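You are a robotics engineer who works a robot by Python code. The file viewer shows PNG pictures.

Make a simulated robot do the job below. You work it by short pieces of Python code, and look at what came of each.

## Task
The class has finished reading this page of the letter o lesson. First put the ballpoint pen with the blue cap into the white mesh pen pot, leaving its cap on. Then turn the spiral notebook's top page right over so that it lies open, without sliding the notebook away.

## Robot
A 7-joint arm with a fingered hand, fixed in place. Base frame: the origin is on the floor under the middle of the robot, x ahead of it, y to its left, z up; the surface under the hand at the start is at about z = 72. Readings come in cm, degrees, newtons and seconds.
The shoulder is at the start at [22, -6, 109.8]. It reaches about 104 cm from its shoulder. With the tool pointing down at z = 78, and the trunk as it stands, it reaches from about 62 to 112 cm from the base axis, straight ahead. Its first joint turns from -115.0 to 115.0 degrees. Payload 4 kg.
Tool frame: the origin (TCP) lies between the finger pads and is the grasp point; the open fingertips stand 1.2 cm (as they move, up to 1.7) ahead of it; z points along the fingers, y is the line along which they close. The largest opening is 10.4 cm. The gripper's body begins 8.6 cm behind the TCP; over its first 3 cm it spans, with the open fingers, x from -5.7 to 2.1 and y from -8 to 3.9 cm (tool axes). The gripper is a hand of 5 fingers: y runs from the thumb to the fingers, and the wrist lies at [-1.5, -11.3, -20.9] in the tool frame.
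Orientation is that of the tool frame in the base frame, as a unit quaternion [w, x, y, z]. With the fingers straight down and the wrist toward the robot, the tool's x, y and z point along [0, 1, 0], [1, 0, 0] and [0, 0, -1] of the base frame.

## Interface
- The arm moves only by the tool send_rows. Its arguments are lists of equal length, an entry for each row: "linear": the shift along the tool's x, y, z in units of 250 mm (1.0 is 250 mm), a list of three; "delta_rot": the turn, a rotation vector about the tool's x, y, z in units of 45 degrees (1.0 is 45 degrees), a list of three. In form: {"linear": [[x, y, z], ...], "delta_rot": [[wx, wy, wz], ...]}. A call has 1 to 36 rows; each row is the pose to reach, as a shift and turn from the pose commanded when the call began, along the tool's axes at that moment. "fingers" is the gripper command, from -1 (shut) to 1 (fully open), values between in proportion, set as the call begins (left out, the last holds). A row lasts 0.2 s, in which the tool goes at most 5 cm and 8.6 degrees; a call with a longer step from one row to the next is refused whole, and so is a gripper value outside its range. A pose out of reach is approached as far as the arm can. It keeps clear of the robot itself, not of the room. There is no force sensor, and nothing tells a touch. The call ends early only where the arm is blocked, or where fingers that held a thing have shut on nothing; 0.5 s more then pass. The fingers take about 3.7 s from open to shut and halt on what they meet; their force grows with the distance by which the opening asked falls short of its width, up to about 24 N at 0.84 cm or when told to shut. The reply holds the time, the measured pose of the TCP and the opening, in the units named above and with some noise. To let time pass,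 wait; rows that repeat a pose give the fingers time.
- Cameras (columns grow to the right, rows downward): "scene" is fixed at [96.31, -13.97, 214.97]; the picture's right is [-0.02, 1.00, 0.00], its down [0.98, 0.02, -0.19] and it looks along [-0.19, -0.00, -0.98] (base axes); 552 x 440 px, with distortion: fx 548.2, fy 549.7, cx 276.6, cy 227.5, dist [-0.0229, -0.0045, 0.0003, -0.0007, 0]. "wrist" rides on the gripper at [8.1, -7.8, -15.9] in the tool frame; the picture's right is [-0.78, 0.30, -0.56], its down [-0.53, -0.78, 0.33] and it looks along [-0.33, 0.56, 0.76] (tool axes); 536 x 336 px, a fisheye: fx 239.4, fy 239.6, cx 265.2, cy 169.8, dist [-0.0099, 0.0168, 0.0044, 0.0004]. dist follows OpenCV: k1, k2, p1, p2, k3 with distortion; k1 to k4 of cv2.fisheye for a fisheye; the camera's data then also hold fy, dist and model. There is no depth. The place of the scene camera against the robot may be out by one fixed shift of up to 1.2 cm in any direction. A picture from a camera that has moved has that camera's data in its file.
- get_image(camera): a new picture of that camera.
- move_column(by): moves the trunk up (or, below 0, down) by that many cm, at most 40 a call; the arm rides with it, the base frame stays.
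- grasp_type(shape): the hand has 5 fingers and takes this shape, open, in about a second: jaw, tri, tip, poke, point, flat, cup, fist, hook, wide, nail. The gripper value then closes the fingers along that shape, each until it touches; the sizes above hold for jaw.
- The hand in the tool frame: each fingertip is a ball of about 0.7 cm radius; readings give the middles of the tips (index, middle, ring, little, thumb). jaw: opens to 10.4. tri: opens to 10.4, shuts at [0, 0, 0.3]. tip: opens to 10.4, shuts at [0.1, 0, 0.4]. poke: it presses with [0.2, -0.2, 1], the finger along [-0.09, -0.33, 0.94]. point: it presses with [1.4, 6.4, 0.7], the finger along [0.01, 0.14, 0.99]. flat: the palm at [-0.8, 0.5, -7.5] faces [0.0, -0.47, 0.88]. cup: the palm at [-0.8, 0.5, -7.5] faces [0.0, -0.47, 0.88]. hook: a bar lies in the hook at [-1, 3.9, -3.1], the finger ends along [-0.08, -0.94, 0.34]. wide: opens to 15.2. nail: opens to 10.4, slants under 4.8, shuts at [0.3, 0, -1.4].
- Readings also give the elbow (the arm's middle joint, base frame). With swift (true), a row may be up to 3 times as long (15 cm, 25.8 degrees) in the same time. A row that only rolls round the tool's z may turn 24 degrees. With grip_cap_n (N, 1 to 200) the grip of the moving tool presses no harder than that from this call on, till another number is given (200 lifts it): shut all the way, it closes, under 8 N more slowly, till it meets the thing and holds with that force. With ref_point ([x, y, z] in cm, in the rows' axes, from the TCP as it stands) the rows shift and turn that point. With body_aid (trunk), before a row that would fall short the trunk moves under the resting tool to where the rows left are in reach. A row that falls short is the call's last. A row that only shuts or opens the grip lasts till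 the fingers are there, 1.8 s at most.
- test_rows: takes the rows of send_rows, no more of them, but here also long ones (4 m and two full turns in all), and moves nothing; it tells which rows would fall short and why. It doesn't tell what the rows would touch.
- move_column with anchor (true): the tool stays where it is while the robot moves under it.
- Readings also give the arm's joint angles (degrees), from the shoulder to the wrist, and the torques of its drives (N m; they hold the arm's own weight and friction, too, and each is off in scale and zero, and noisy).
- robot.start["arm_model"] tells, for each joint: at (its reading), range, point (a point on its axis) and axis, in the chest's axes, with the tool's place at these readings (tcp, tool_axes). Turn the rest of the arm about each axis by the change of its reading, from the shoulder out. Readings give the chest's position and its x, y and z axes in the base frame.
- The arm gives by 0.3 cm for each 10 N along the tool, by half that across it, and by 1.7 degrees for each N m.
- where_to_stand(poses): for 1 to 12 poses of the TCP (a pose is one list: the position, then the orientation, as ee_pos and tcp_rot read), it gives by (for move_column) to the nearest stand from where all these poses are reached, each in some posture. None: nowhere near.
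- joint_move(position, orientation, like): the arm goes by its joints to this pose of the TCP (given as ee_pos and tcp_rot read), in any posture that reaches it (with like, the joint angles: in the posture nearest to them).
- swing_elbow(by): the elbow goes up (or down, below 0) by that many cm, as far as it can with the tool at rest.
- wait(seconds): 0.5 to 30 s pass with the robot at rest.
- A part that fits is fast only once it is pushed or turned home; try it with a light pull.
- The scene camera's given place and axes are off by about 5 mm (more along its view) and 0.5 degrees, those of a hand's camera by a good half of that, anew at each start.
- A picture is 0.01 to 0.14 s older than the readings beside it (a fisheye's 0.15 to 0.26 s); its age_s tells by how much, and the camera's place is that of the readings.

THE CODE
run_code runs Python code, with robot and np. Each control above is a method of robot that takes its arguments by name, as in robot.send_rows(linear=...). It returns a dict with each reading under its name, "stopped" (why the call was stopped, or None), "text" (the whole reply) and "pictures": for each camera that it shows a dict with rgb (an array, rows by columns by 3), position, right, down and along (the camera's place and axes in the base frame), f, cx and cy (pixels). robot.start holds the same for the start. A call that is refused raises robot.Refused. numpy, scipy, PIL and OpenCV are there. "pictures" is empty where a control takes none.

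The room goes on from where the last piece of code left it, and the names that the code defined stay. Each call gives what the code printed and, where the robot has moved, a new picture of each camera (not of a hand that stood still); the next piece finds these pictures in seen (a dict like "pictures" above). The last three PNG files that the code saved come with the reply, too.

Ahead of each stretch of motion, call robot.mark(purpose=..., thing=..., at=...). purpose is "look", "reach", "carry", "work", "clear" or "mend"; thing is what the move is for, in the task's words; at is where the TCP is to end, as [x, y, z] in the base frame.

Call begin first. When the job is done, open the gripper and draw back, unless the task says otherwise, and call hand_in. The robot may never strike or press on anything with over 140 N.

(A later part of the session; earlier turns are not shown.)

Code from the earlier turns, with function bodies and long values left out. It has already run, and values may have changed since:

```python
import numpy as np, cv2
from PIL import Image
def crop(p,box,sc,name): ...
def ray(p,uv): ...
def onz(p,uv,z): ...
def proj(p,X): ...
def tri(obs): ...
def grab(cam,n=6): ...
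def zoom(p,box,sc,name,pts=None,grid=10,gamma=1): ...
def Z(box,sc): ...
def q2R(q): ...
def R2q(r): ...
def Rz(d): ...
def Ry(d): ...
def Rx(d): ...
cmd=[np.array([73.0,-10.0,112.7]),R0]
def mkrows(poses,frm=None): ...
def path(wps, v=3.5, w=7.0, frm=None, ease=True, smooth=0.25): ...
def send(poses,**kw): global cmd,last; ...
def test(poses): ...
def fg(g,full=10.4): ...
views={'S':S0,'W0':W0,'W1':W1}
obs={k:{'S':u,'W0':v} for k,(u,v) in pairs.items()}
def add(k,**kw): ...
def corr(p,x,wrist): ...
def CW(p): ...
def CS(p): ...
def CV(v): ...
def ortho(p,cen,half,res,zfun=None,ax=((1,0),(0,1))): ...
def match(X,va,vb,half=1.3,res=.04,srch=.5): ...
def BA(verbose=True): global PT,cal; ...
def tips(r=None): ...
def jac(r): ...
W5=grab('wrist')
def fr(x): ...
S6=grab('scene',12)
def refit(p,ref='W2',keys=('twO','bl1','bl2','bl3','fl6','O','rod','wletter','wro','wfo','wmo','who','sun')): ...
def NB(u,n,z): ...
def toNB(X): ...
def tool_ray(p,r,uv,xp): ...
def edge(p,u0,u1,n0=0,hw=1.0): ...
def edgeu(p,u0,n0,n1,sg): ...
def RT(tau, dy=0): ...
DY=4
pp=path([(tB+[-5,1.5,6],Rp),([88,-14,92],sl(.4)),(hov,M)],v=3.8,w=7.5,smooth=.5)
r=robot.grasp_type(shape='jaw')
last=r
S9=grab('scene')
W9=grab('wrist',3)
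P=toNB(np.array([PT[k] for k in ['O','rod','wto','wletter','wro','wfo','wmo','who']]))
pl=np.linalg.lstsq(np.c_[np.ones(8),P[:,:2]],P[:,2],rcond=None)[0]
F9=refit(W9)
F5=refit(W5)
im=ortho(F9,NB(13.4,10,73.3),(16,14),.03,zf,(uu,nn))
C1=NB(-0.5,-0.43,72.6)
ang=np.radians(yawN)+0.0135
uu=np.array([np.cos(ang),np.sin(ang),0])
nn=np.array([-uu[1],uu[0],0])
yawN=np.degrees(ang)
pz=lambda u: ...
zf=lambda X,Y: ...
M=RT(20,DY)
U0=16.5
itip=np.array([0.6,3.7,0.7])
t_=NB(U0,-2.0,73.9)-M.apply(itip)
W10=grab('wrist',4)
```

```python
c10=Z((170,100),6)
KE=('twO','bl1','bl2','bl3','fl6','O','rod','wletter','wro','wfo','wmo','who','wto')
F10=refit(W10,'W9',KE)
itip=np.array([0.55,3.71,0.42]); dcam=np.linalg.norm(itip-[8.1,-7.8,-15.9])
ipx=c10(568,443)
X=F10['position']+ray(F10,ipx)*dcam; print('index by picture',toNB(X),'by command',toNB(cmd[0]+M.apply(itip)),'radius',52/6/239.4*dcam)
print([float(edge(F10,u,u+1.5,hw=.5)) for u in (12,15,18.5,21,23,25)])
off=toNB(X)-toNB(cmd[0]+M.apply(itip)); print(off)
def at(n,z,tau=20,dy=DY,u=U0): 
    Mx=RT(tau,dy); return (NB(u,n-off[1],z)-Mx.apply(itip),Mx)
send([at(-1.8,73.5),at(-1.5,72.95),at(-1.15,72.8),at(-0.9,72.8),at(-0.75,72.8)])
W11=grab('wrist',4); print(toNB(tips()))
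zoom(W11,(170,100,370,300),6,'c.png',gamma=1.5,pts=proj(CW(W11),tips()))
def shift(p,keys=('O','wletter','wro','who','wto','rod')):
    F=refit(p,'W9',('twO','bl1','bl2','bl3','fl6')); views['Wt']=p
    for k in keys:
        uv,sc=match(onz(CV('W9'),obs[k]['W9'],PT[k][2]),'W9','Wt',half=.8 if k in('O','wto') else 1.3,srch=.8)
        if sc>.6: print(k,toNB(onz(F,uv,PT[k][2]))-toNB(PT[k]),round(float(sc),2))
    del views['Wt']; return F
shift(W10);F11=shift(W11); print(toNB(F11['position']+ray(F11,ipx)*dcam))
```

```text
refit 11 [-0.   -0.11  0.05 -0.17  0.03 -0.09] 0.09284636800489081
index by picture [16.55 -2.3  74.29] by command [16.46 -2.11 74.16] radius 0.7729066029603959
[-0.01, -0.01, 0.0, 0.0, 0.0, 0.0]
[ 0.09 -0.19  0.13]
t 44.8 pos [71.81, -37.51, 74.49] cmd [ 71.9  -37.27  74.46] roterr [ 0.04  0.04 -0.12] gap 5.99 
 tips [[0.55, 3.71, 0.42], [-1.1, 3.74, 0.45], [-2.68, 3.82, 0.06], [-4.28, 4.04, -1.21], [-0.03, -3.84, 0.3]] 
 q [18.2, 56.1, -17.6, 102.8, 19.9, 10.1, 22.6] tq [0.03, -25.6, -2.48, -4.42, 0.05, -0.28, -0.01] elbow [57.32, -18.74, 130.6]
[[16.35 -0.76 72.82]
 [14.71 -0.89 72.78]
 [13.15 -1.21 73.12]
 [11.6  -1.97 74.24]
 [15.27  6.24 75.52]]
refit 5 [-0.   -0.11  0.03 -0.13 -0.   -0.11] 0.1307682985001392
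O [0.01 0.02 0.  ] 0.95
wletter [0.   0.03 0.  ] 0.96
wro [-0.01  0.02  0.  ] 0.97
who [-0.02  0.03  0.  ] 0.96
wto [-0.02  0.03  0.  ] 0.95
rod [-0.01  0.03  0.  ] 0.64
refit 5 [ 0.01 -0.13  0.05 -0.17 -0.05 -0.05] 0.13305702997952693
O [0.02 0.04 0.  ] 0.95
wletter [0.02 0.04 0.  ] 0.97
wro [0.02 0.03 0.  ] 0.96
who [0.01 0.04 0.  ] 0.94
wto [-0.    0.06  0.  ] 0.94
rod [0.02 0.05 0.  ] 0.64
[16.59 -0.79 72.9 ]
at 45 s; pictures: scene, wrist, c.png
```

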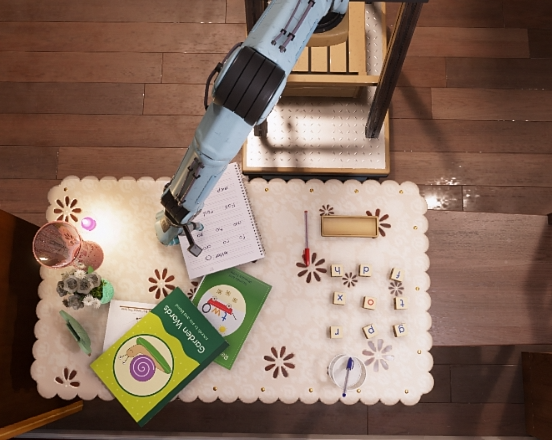

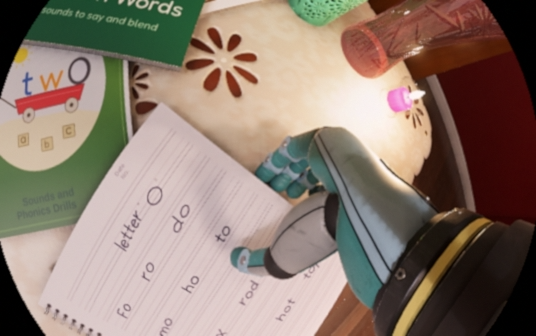

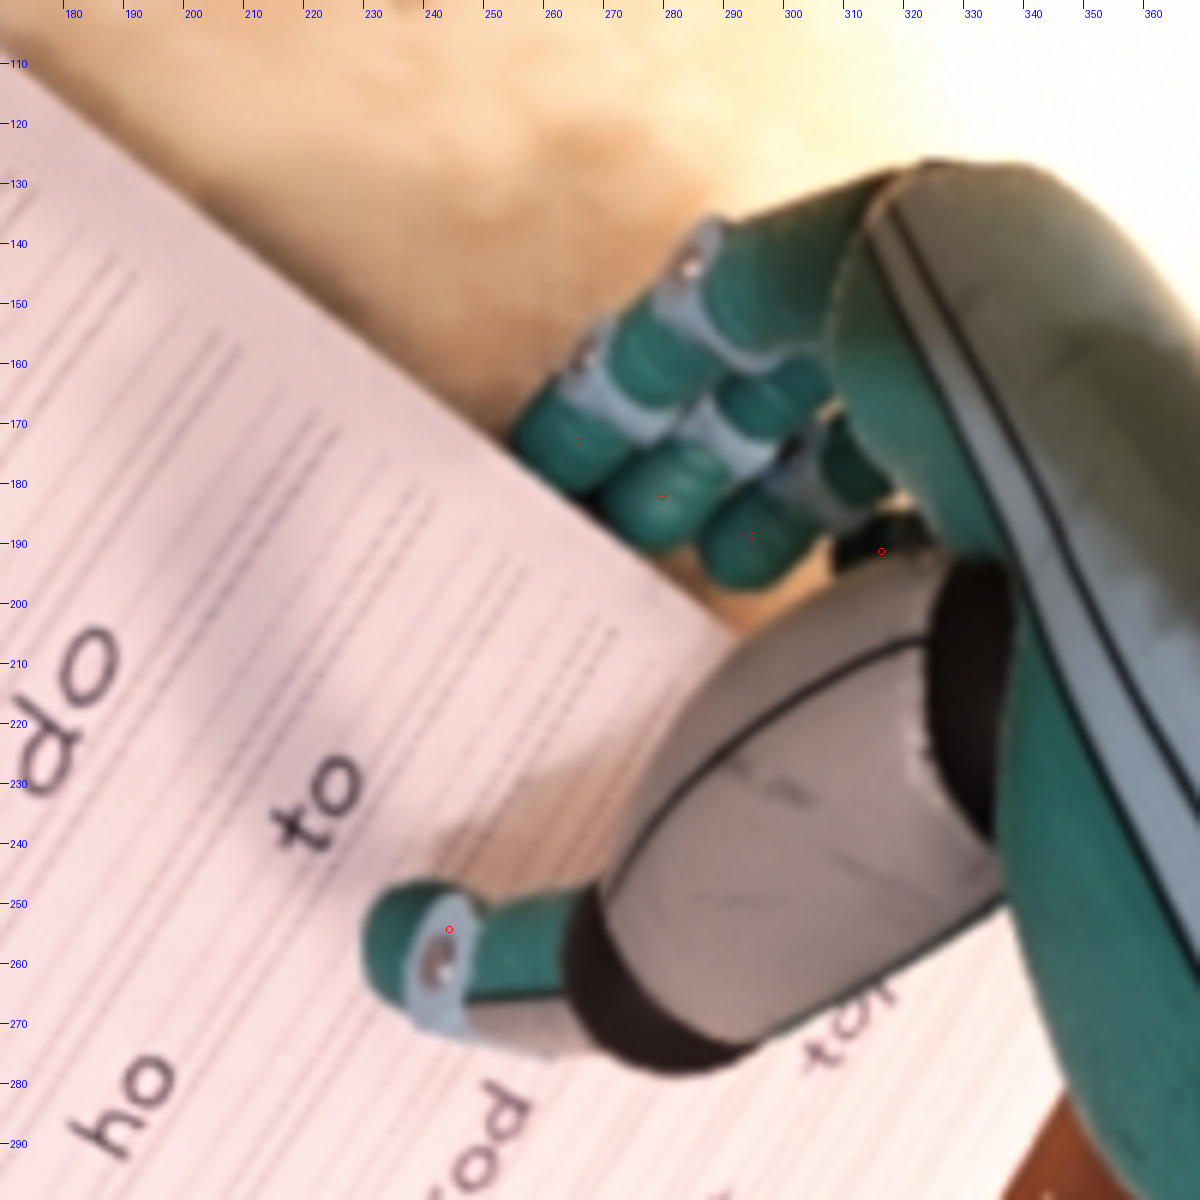

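```python
robot.mark(purpose='work',thing="spiral notebook's top page",at=NB(15,31,84).tolist())
send([at(-0.65,72.8),at(-0.55,72.82)])
W12=grab('wrist',4); print(toNB(tips()))
zoom(W12,(170,100,370,300),6,'c.png',gamma=1.5)
F12=shift(W12); print(toNB(F12['position']+ray(F12,ipx)*dcam))
print([float(edge(F12,u,u+1.5,hw=.5)) for u in (12,15,18.5,21,23,25)])
```

```text
t 45.7 pos [71.78, -37.2, 74.48] cmd [ 71.83 -37.08  74.48] roterr [-0.13  0.24 -0.14] gap 6.03 
 tips [[0.55, 3.81, 0.4], [-1.1, 3.74, 0.45], [-2.68, 3.82, 0.06], [-4.28, 4.04, -1.21], [-0.03, -3.84, 0.3]] 
 q [17.9, 55.9, -17.5, 103.3, 20.0, 9.4, 22.7] tq [-0.42, -24.39, -1.87, -3.0, -0.03, 0.26, -0.05] elbow [57.18, -18.69, 130.47]
[[16.43 -0.56 72.81]
 [14.78 -0.59 72.78]
 [13.22 -0.91 73.11]
 [11.66 -1.66 74.22]
 [15.33  6.54 75.5 ]]
refit 5 [ 0.05 -0.05  0.05 -0.07 -0.11 -0.1 ] 0.14215673015502545
O [0.02 0.04 0.  ] 0.94
wletter [0.01 0.03 0.  ] 0.96
wro [0.02 0.02 0.  ] 0.96
who [0.02 0.03 0.  ] 0.95
wto [0.   0.05 0.  ] 0.94
rod [0.03 0.04 0.  ] 0.63
[16.63 -0.58 72.91]
[0.01, 0.0, 0.03, 0.02, 0.03, 0.03]
at 46 s; pictures: scene, wrist, c.png
```

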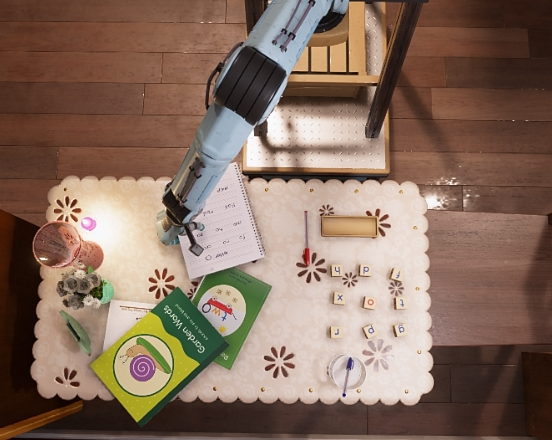

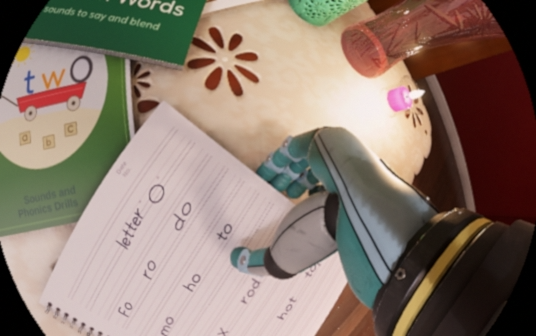

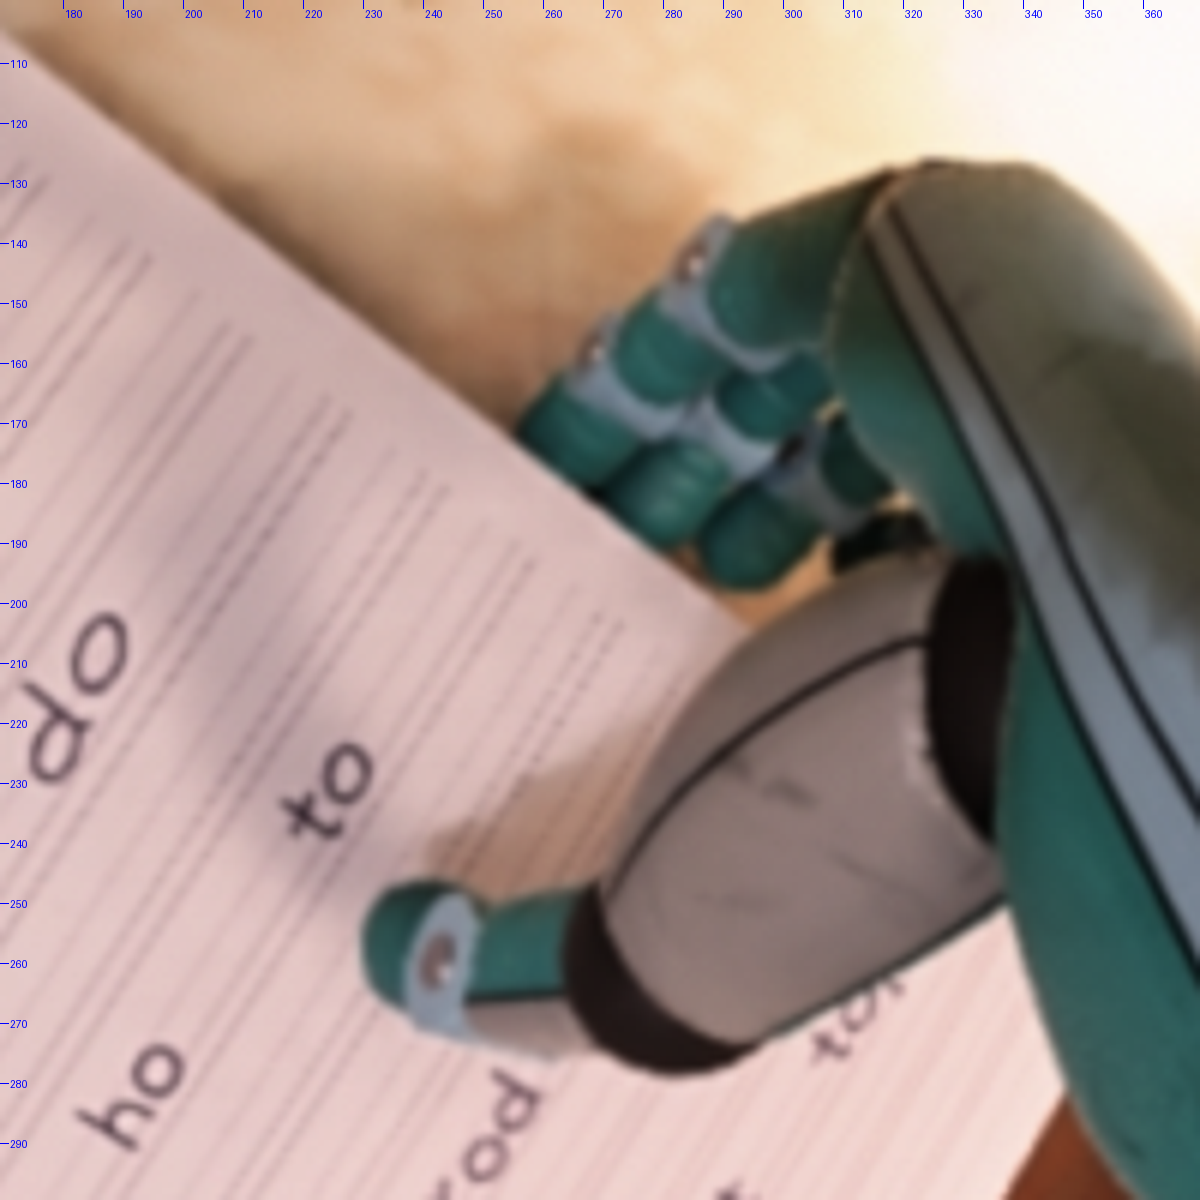

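```python
send([at(-0.64,72.95),at(-0.66,73.12),at(-0.65,73.3),at(-0.62,73.5),at(-0.57,73.72,21),at(-0.5,73.95,23)])
W13=grab('wrist',4); print(toNB(tips()))
zoom(W13,(120,70,370,300),5,'c.png',gamma=1.5)
F13=shift(W13); print(toNB(F13['position']+ray(F13,ipx)*dcam),toNB(F13['position']))
print([float(edge(F13,u,u+1.5,hw=.8)) for u in (12,15,18.5,21,23,25)])
ims=[ortho(p,NB(14,9,73.3),(16,12),.03,zf,(uu,nn)) for p in (F12,F13)]
Image.fromarray((255*(np.hstack(ims)/255.)**2).astype(np.uint8)).save('a.png')
```

```text
t 47.6 pos [71.92, -37.11, 75.83] cmd [ 71.85 -37.12  75.79] roterr [ 0.22  0.14 -0.25] gap 5.93 
 tips [[0.62, 3.58, 0.39], [-1.1, 3.74, 0.45], [-2.68, 3.82, 0.06], [-4.28, 4.04, -1.21], [-0.03, -3.84, 0.3]] 
 q [19.6, 54.7, -16.7, 101.8, 19.5, 14.5, 21.8] tq [0.14, -26.93, -2.62, -5.04, -0.01, -0.05, -0.08] elbow [56.32, -19.64, 131.04]
[[16.64 -0.2  74.06]
 [14.94 -0.45 73.94]
 [13.38 -0.79 74.26]
 [11.83 -1.61 75.33]
 [15.49  6.52 77.07]]
refit 5 [ 0.02 -0.12  0.06 -0.1  -0.07 -0.13] 0.13521612182307052
O [-0.03  0.18  0.  ] 0.92
wletter [-0.02  0.25  0.  ] 0.97
wro [-0.08  0.25  0.  ] 0.97
who [-0.18  0.25  0.  ] 0.96
wto [-0.28  0.18  0.  ] 0.94
rod [-0.35  0.24  0.  ] 0.61
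[16.62 -0.49 74.04] [23.62  4.24 93.64]
[-0.13, -0.14, -0.12, -0.11, -0.11, -0.11]
at 48 s; pictures: scene, wrist, c.png, a.png
```

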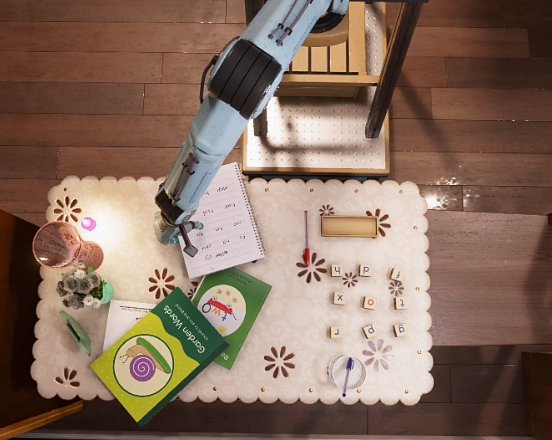

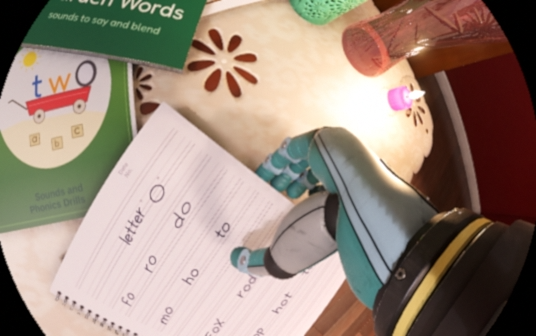

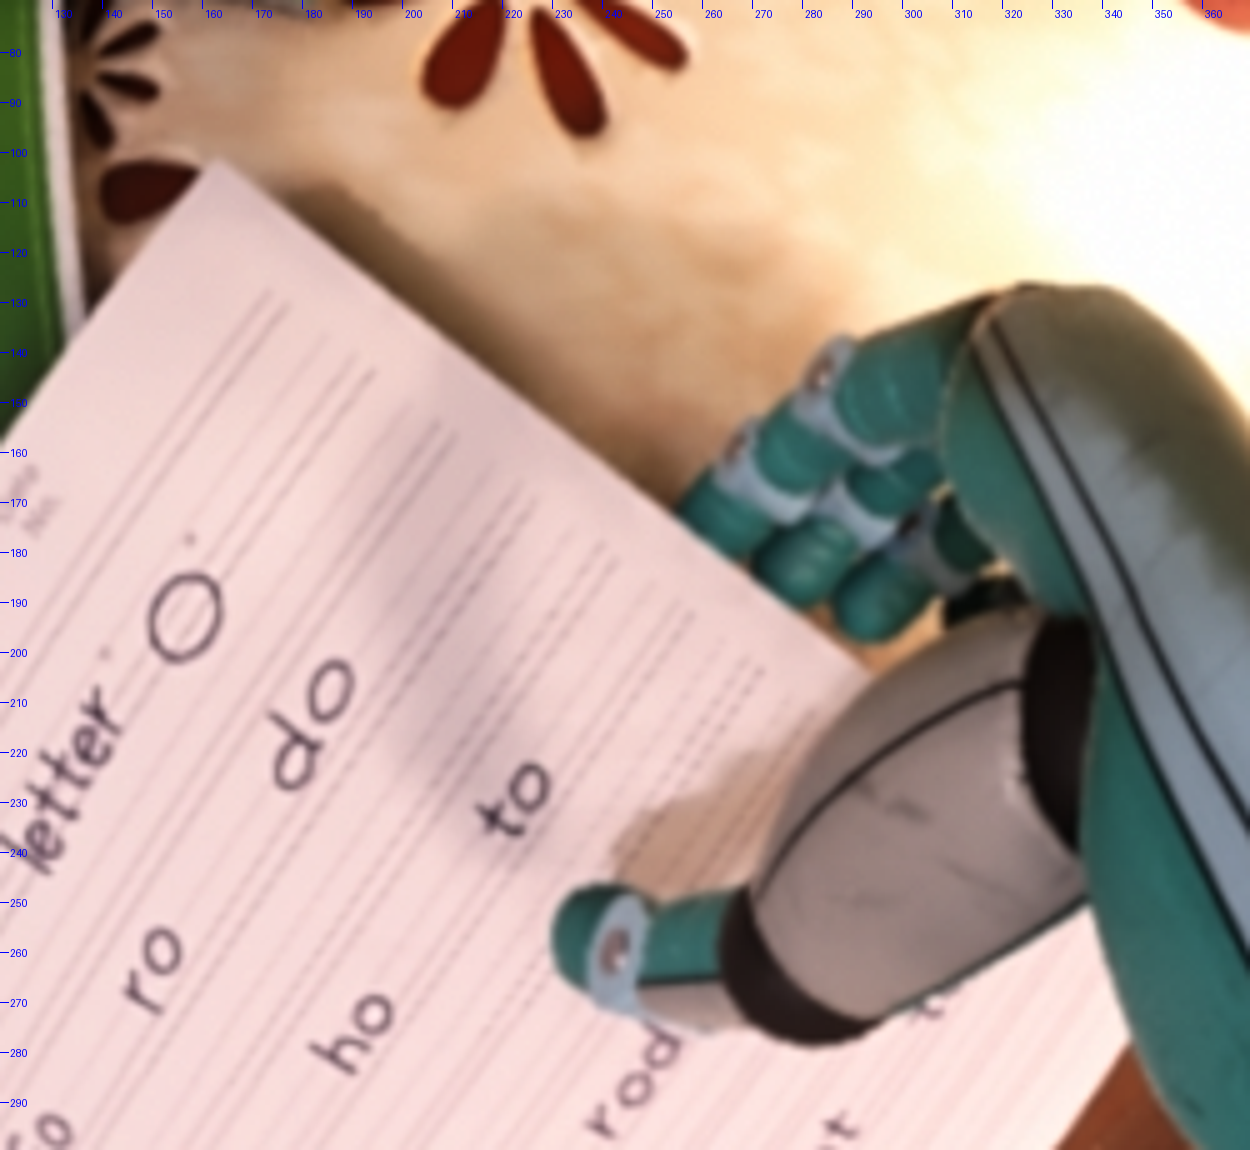

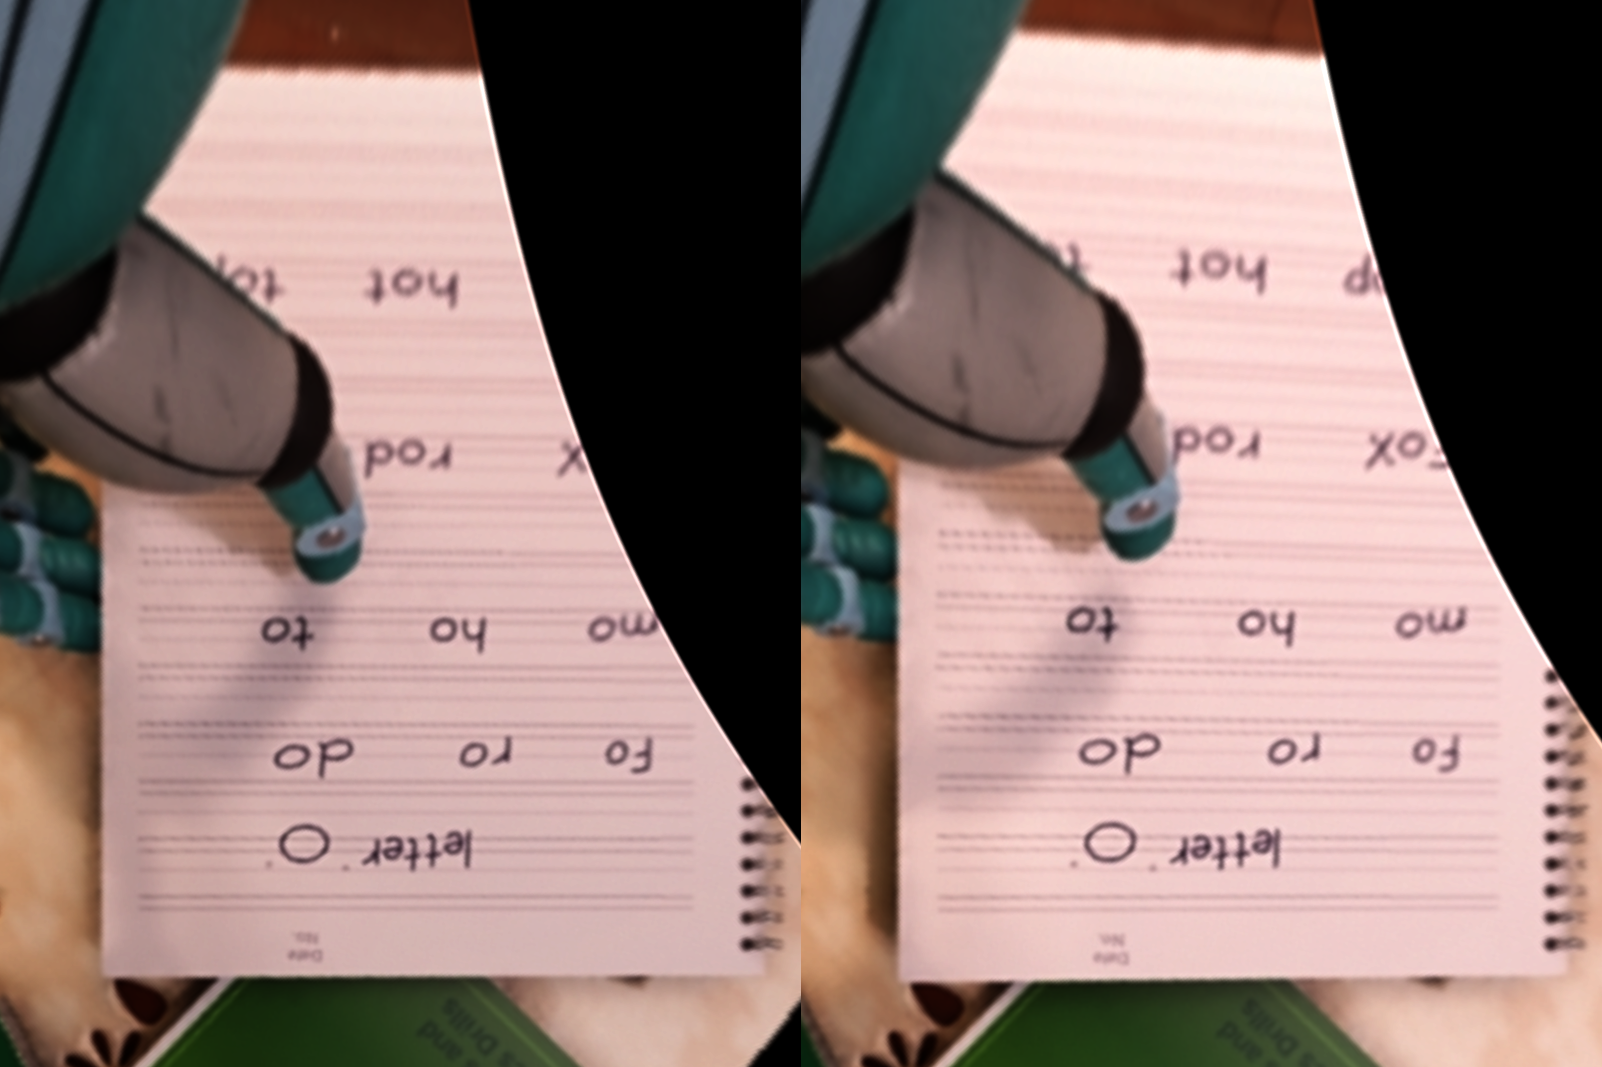

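```python
def dshift(pa,pb,u,n,hu,hn,res=.02,s=.9):
    A=ortho(pa,NB(u,n,0),(hu,hn),res,zf,(uu,nn)).astype(np.float32).mean(2);B=ortho(pb,NB(u,n,0),(hu+s,hn+s),res,zf,(uu,nn)).astype(np.float32).mean(2)
    m=cv2.matchTemplate(B,A,cv2.TM_CCOEFF_NORMED); i,j=np.unravel_index(m.argmax(),m.shape)
    return round((i-(m.shape[0]-1)/2)*res,2),round((j-(m.shape[1]-1)/2)*res,2),round(float(m.max()),2)
W13=grab('wrist',10);F13=refit(W13,'W9',('twO','bl1','bl2','bl3','fl6'))
for nm,a_ in dict(holes=(25,19.3,1.8,.35),coil=(25,20.3,1.8,.4),fo=(20.3,16,1,1.2),ro=(20.4,11.5,1,1.2),do=(20.5,6.3,1,1.4),mo=(16.5,15.5,.8,.9),ho=(16.7,10.7,1,1.2),to=(16.8,5.6,.7,1),O=(23.2,6,1,1),date=(26.2,6,.7,.7),c4=(27.2,0,.6,.6)).items():
    print(nm,[float(v) for v in dshift(F12,F13,*a_,s=.4)])
S13=grab('scene',12)
for nm,a_ in dict(holesfar=(24,19.5,2.5,.8),holesmid=(14,19.5,2.5,.8),holesnear=(2,19.5,2.5,.8),c4=(27,0,1,1)).items():
    print(nm,[float(v) for v in dshift(CS(S6),CS(S13),*a_,s=.4)])
ims=[ortho(p,NB(24,16,73.3),(6,7),.02,zf,(uu,nn)) for p in (F9,F13)]
ims2=[ortho(p,NB(24,16,73.3),(6,7),.02,zf,(uu,nn)) for p in (CS(S6),CS(S13))]
Image.fromarray((255*(np.vstack([np.hstack(ims),np.hstack(ims2)])/255.)**1.5).astype(np.uint8)).save('a.png')
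zoom(S13,(155,150,275,290),8,'b.png',gamma=1.6)
J=jac(last); print(J@np.array([uu,nn,[0,0,1]]).T)
```

```text
refit 5 [ 0.02 -0.12  0.06 -0.1  -0.07 -0.13] 0.13450073268465418
holes [-0.02, 0.08, 0.99]
coil [0.0, 0.06, 0.95]
fo [-0.06, 0.18, 0.98]
ro [-0.1, 0.22, 0.99]
do [-0.14, 0.16, 0.97]
mo [-0.12, 0.18, 0.91]
ho [-0.2, 0.22, 0.98]
to [-0.28, 0.12, 0.96]
O [-0.04, 0.14, 0.96]
date [0.08, 0.16, 0.96]
c4 [0.14, -0.08, 0.96]
holesfar [-0.02, 0.06, 0.94]
holesmid [-0.02, 0.04, 0.94]
holesnear [-0.02, 0.02, 0.99]
c4 [0.04, -0.04, 0.92]
[[-0.45 -0.38 -0.  ]
 [-0.27  0.2  -0.57]
 [ 0.42  0.44 -0.1 ]
 [-0.42  0.37 -0.22]
 [ 0.09  0.02  0.01]
 [-0.1   0.21 -0.03]
 [ 0.04 -0.01  0.  ]]
at 48 s; pictures: a.png, b.png
```

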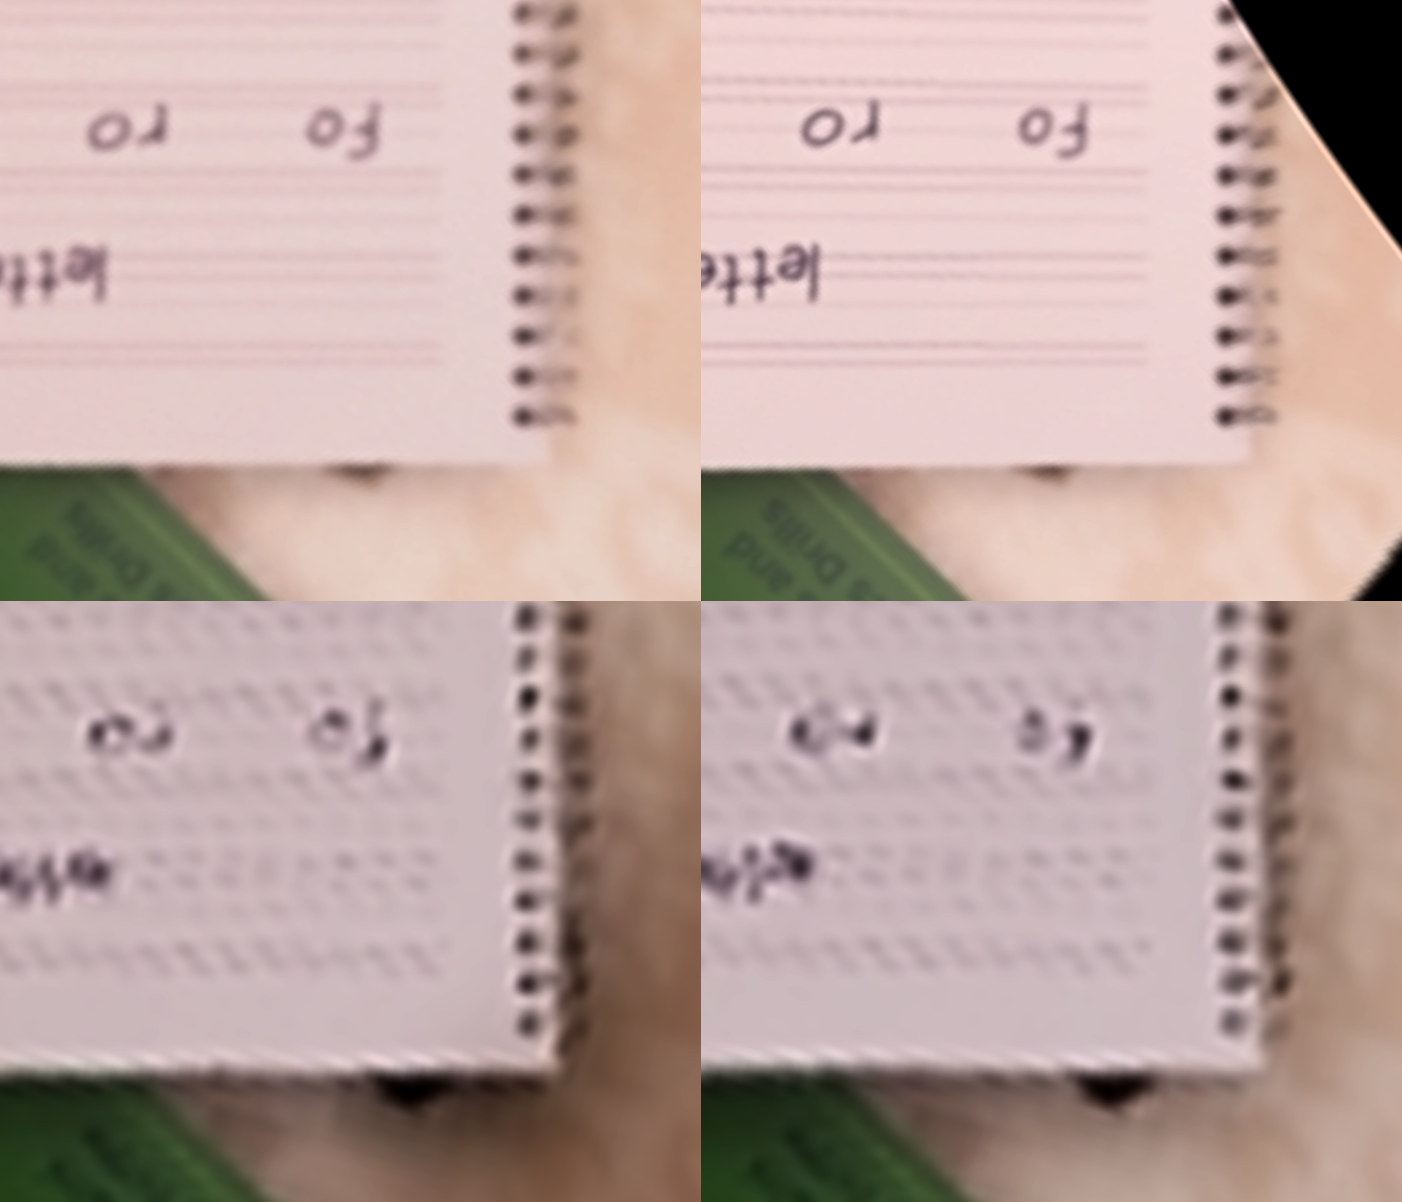

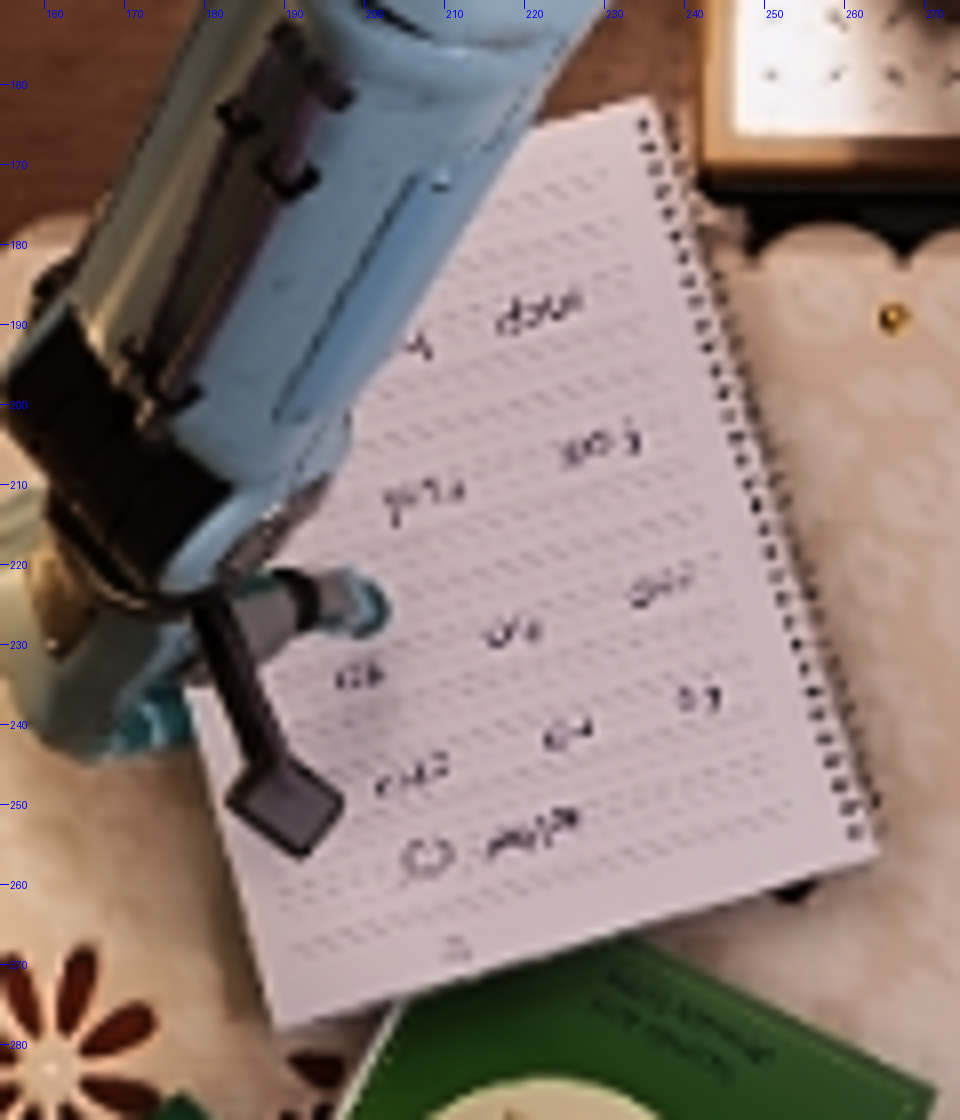

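```python
send([at(-0.5+0.28*f,73.95+0.3*f,23+27*f) for f in (.1,.28,.5,.72,.9,1)])
W14=grab('wrist',6); print(toNB(tips()))
zoom(W14,(120,70,370,300),5,'c.png',gamma=1.5)
F14=shift(W14); print(toNB(F14['position']+ray(F14,ipx)*dcam),toNB(F14['position']))
ims=[ortho(p,NB(14,9,73.3),(16,12),.03,zf,(uu,nn)) for p in (F12,F14)]
Image.fromarray((255*(np.hstack(ims)/255.)**2).astype(np.uint8)).save('a.png')
```

```text
t 49.6 pos [72.05, -38.02, 77.33] cmd [ 72.21 -37.96  77.36] roterr [-0.14 -0.15  0.01] gap 5.95 
 tips [[0.59, 3.73, 0.38], [-1.1, 3.74, 0.45], [-2.68, 3.74, 0.08], [-4.28, 4.04, -1.21], [-0.03, -3.84, 0.3]] 
 q [32.1, 61.9, -9.7, 79.9, 19.4, 51.4, 17.0] tq [0.39, -29.59, -1.08, -6.68, 0.15, 0.4, -0.01] elbow [54.57, -27.46, 126.38]
[[16.37 -0.09 74.23]
 [14.69 -0.16 74.18]
 [13.13 -0.56 74.42]
 [11.62 -1.85 75.03]
 [15.42  4.67 80.07]]
refit 5 [ 0.06 -0.05  0.01 -0.1  -0.14 -0.09] 0.1329593988518681
wro [-0.13  0.65  0.  ] 0.97
who [-0.29  0.7   0.  ] 0.97
wto [-0.44  0.8   0.  ] 0.95
[16.56 -0.32 74.31] [24.31 -4.81 93.69]
at 50 s; pictures: scene, wrist, c.png, a.png
```

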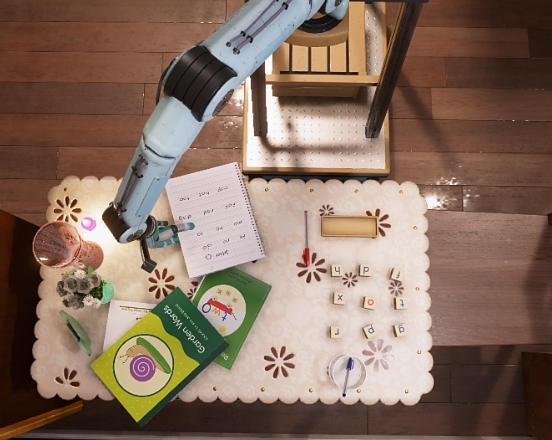

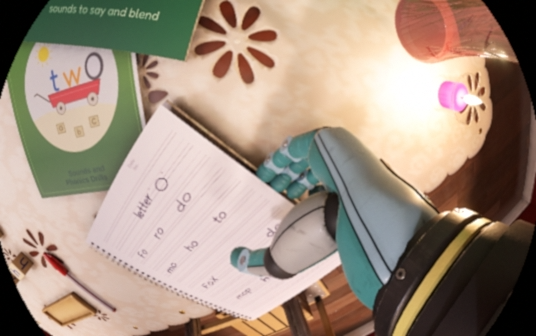

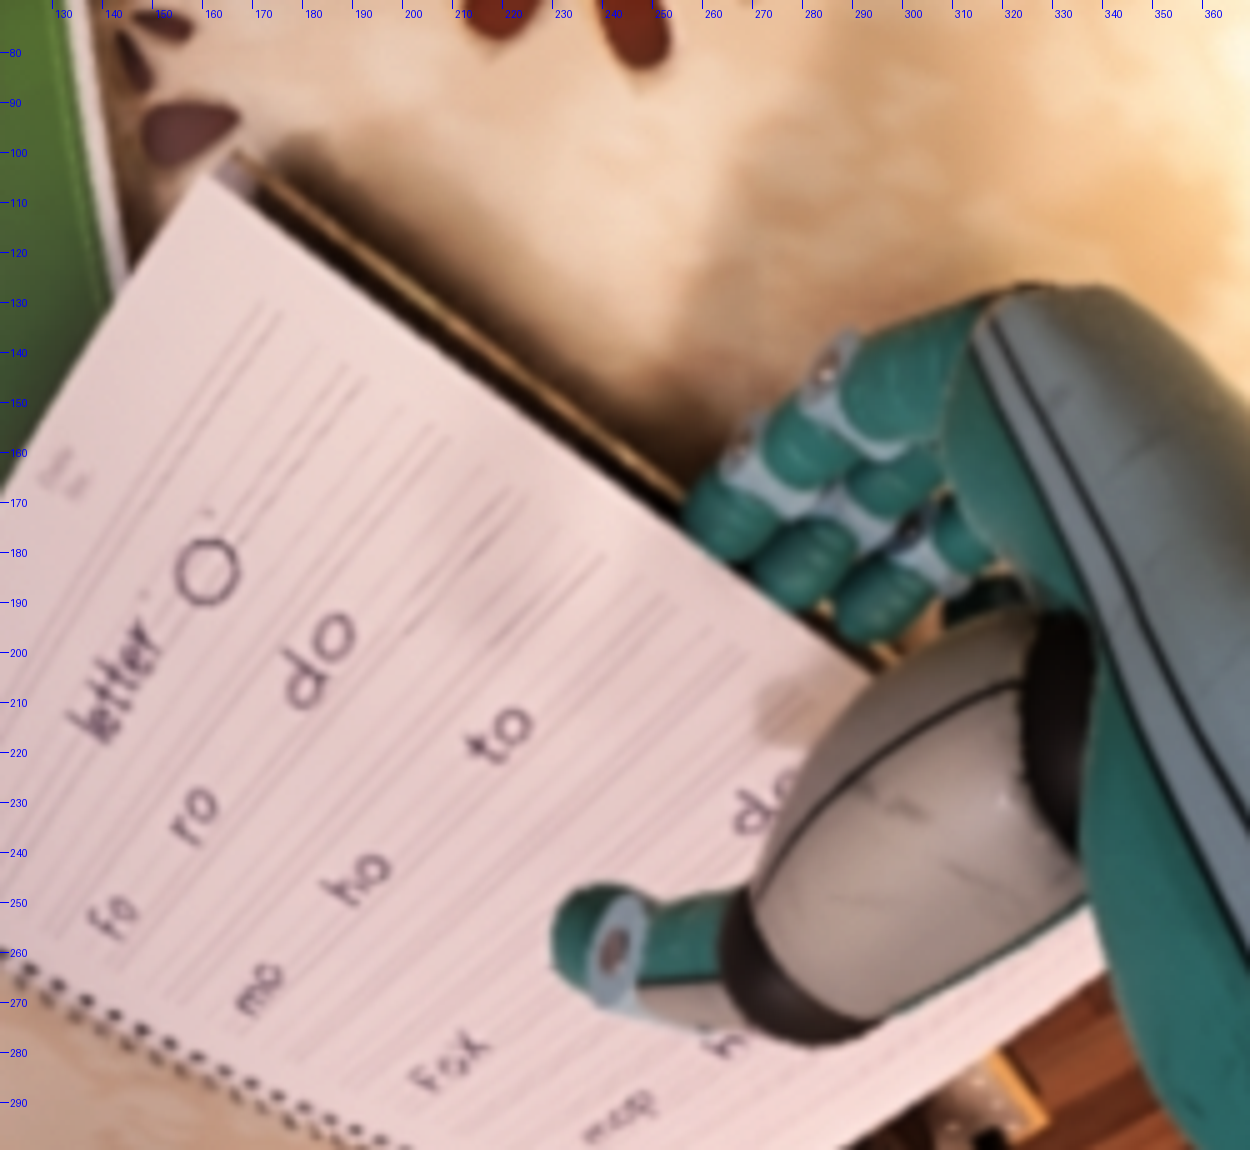

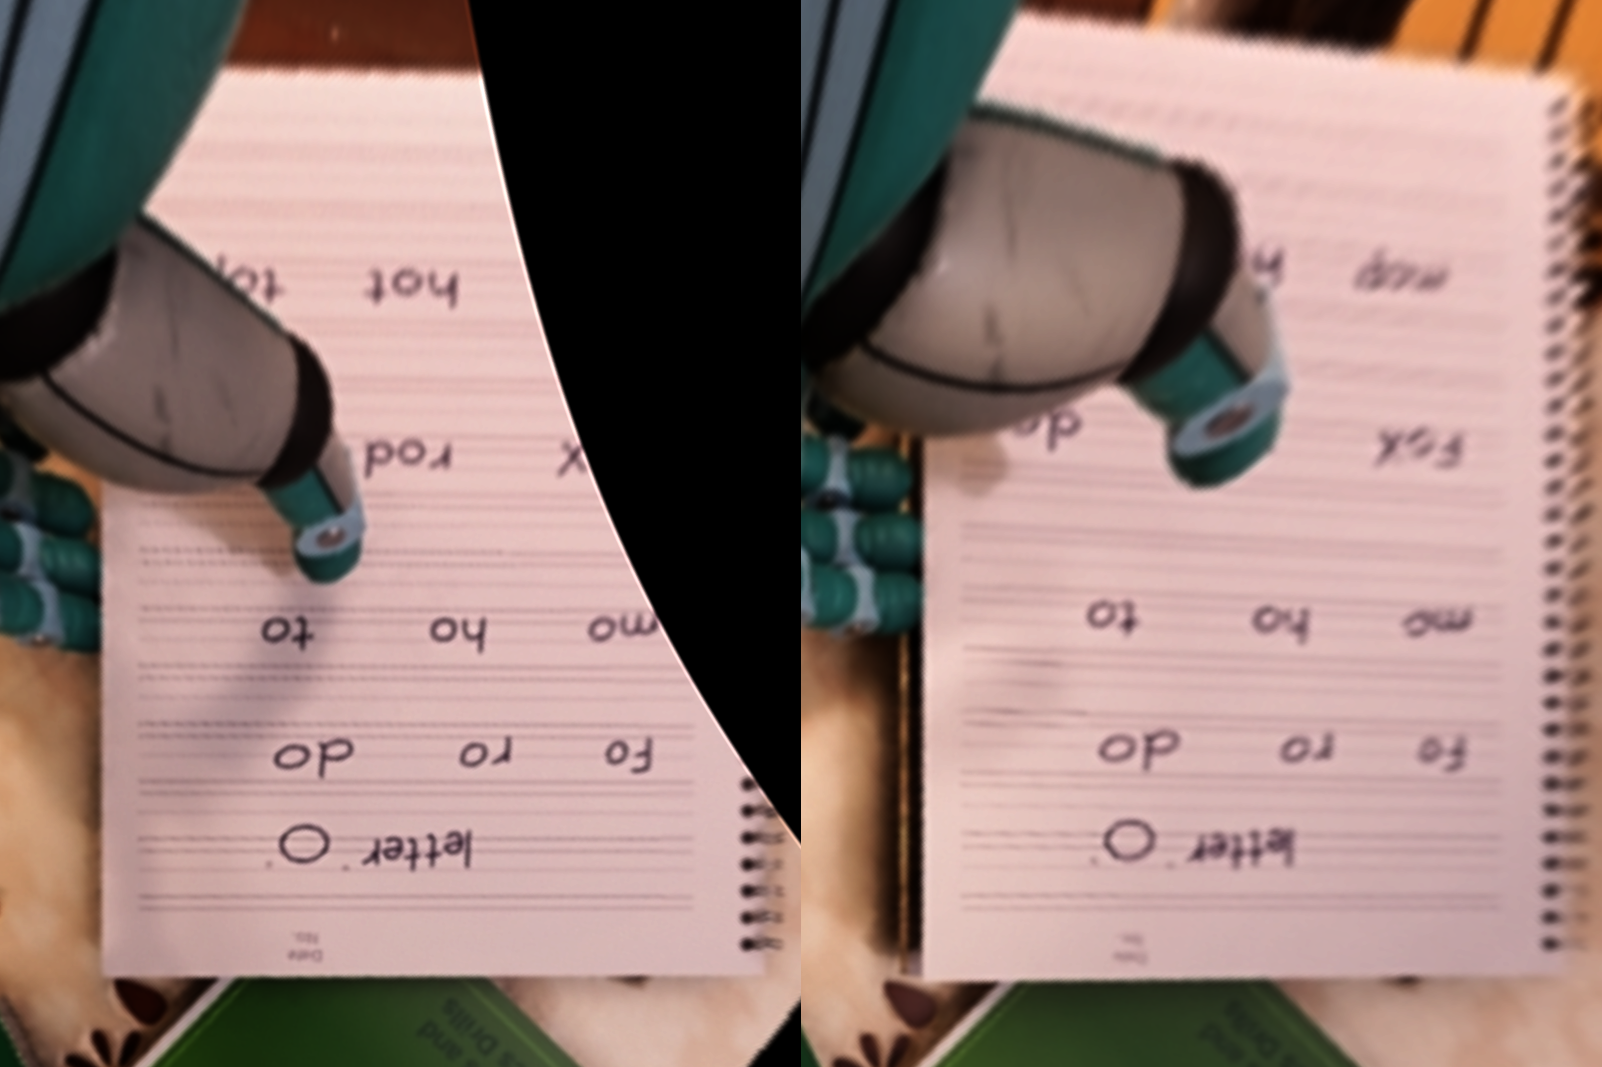

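```python
print('coil',[float(v) for v in dshift(F12,F14,25,19.3,1.8,.35,s=.4)])
H=np.array([20.17,73.27]); RP=20.0
def polar(phi,r,s):
    a=np.radians(phi); return H+r*np.array([-np.cos(a),np.sin(a)])+s*np.array([np.sin(a),np.cos(a)])
def ball(phi,tau,dl):
    rel=np.radians(min(90,44+tau-50+phi)); return polar(phi,RP+.77*np.cos(rel)-dl,-.77*np.sin(rel))
d0=np.array([-0.22,74.25])-ball(4.5,50,0); print(d0)
sched=[(6,51,.02),(8.5,52.5,.05),(12,54,.1),(16,55.5,.16),(20,56,.25),(24.5,56,.5),(29,55.5,.9),(33.5,54.5,1.4),(38,53,1.9),(42,51.5,2.3),(45,50,2.5)]
pp=[at(*(ball(*s_)+d0),s_[1],DY*(1-max(0,(s_[0]-20)/25))) for s_ in sched]
send(pp)
W15=grab('wrist',4);S15=grab('scene',6); print(toNB(tips()))
zoom(W15,(60,40,400,336),4,'c.png',gamma=1.3)
zoom(S15,(135,150,295,300),7,'b.png',gamma=1.6)
for nm,a_ in dict(holesfar=(24,19.8,2.5,.8),holesnear=(2,19.8,2.5,.8),c4=(27,0,1,1)).items():
    print(nm,[float(v) for v in dshift(CS(S6),CS(S15),*a_,s=.4)])
```

```text
coil [-0.02, 0.04, 0.98]
[ 0.1  -0.05]
t 52.3 pos [70.0, -30.7, 88.09] cmd [ 70.05 -30.66  88.17] roterr [ 0.21 -0.23  0.12] gap 5.95 
 tips [[0.59, 3.73, 0.38], [-1.1, 3.74, 0.45], [-2.68, 3.74, 0.08], [-4.28, 4.04, -1.21], [-0.03, -3.84, 0.3]] 
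 q [26.8, 45.2, -10.7, 96.4, 19.9, 51.4, 23.2] tq [-0.19, -26.41, -1.87, -6.18, 0.01, 0.23, 0.03] elbow [50.86, -21.33, 136.78]
[[16.47  7.48 84.98]
 [14.78  7.53 84.93]
 [13.2   7.24 85.18]
 [11.61  6.05 85.78]
 [15.87 12.26 90.85]]
holesfar [-0.12, 0.4, 0.74]
holesnear [-0.18, 0.24, 0.82]
c4 [0.04, 0.12, 0.97]
at 52 s; pictures: scene, wrist, c.png, b.png
```

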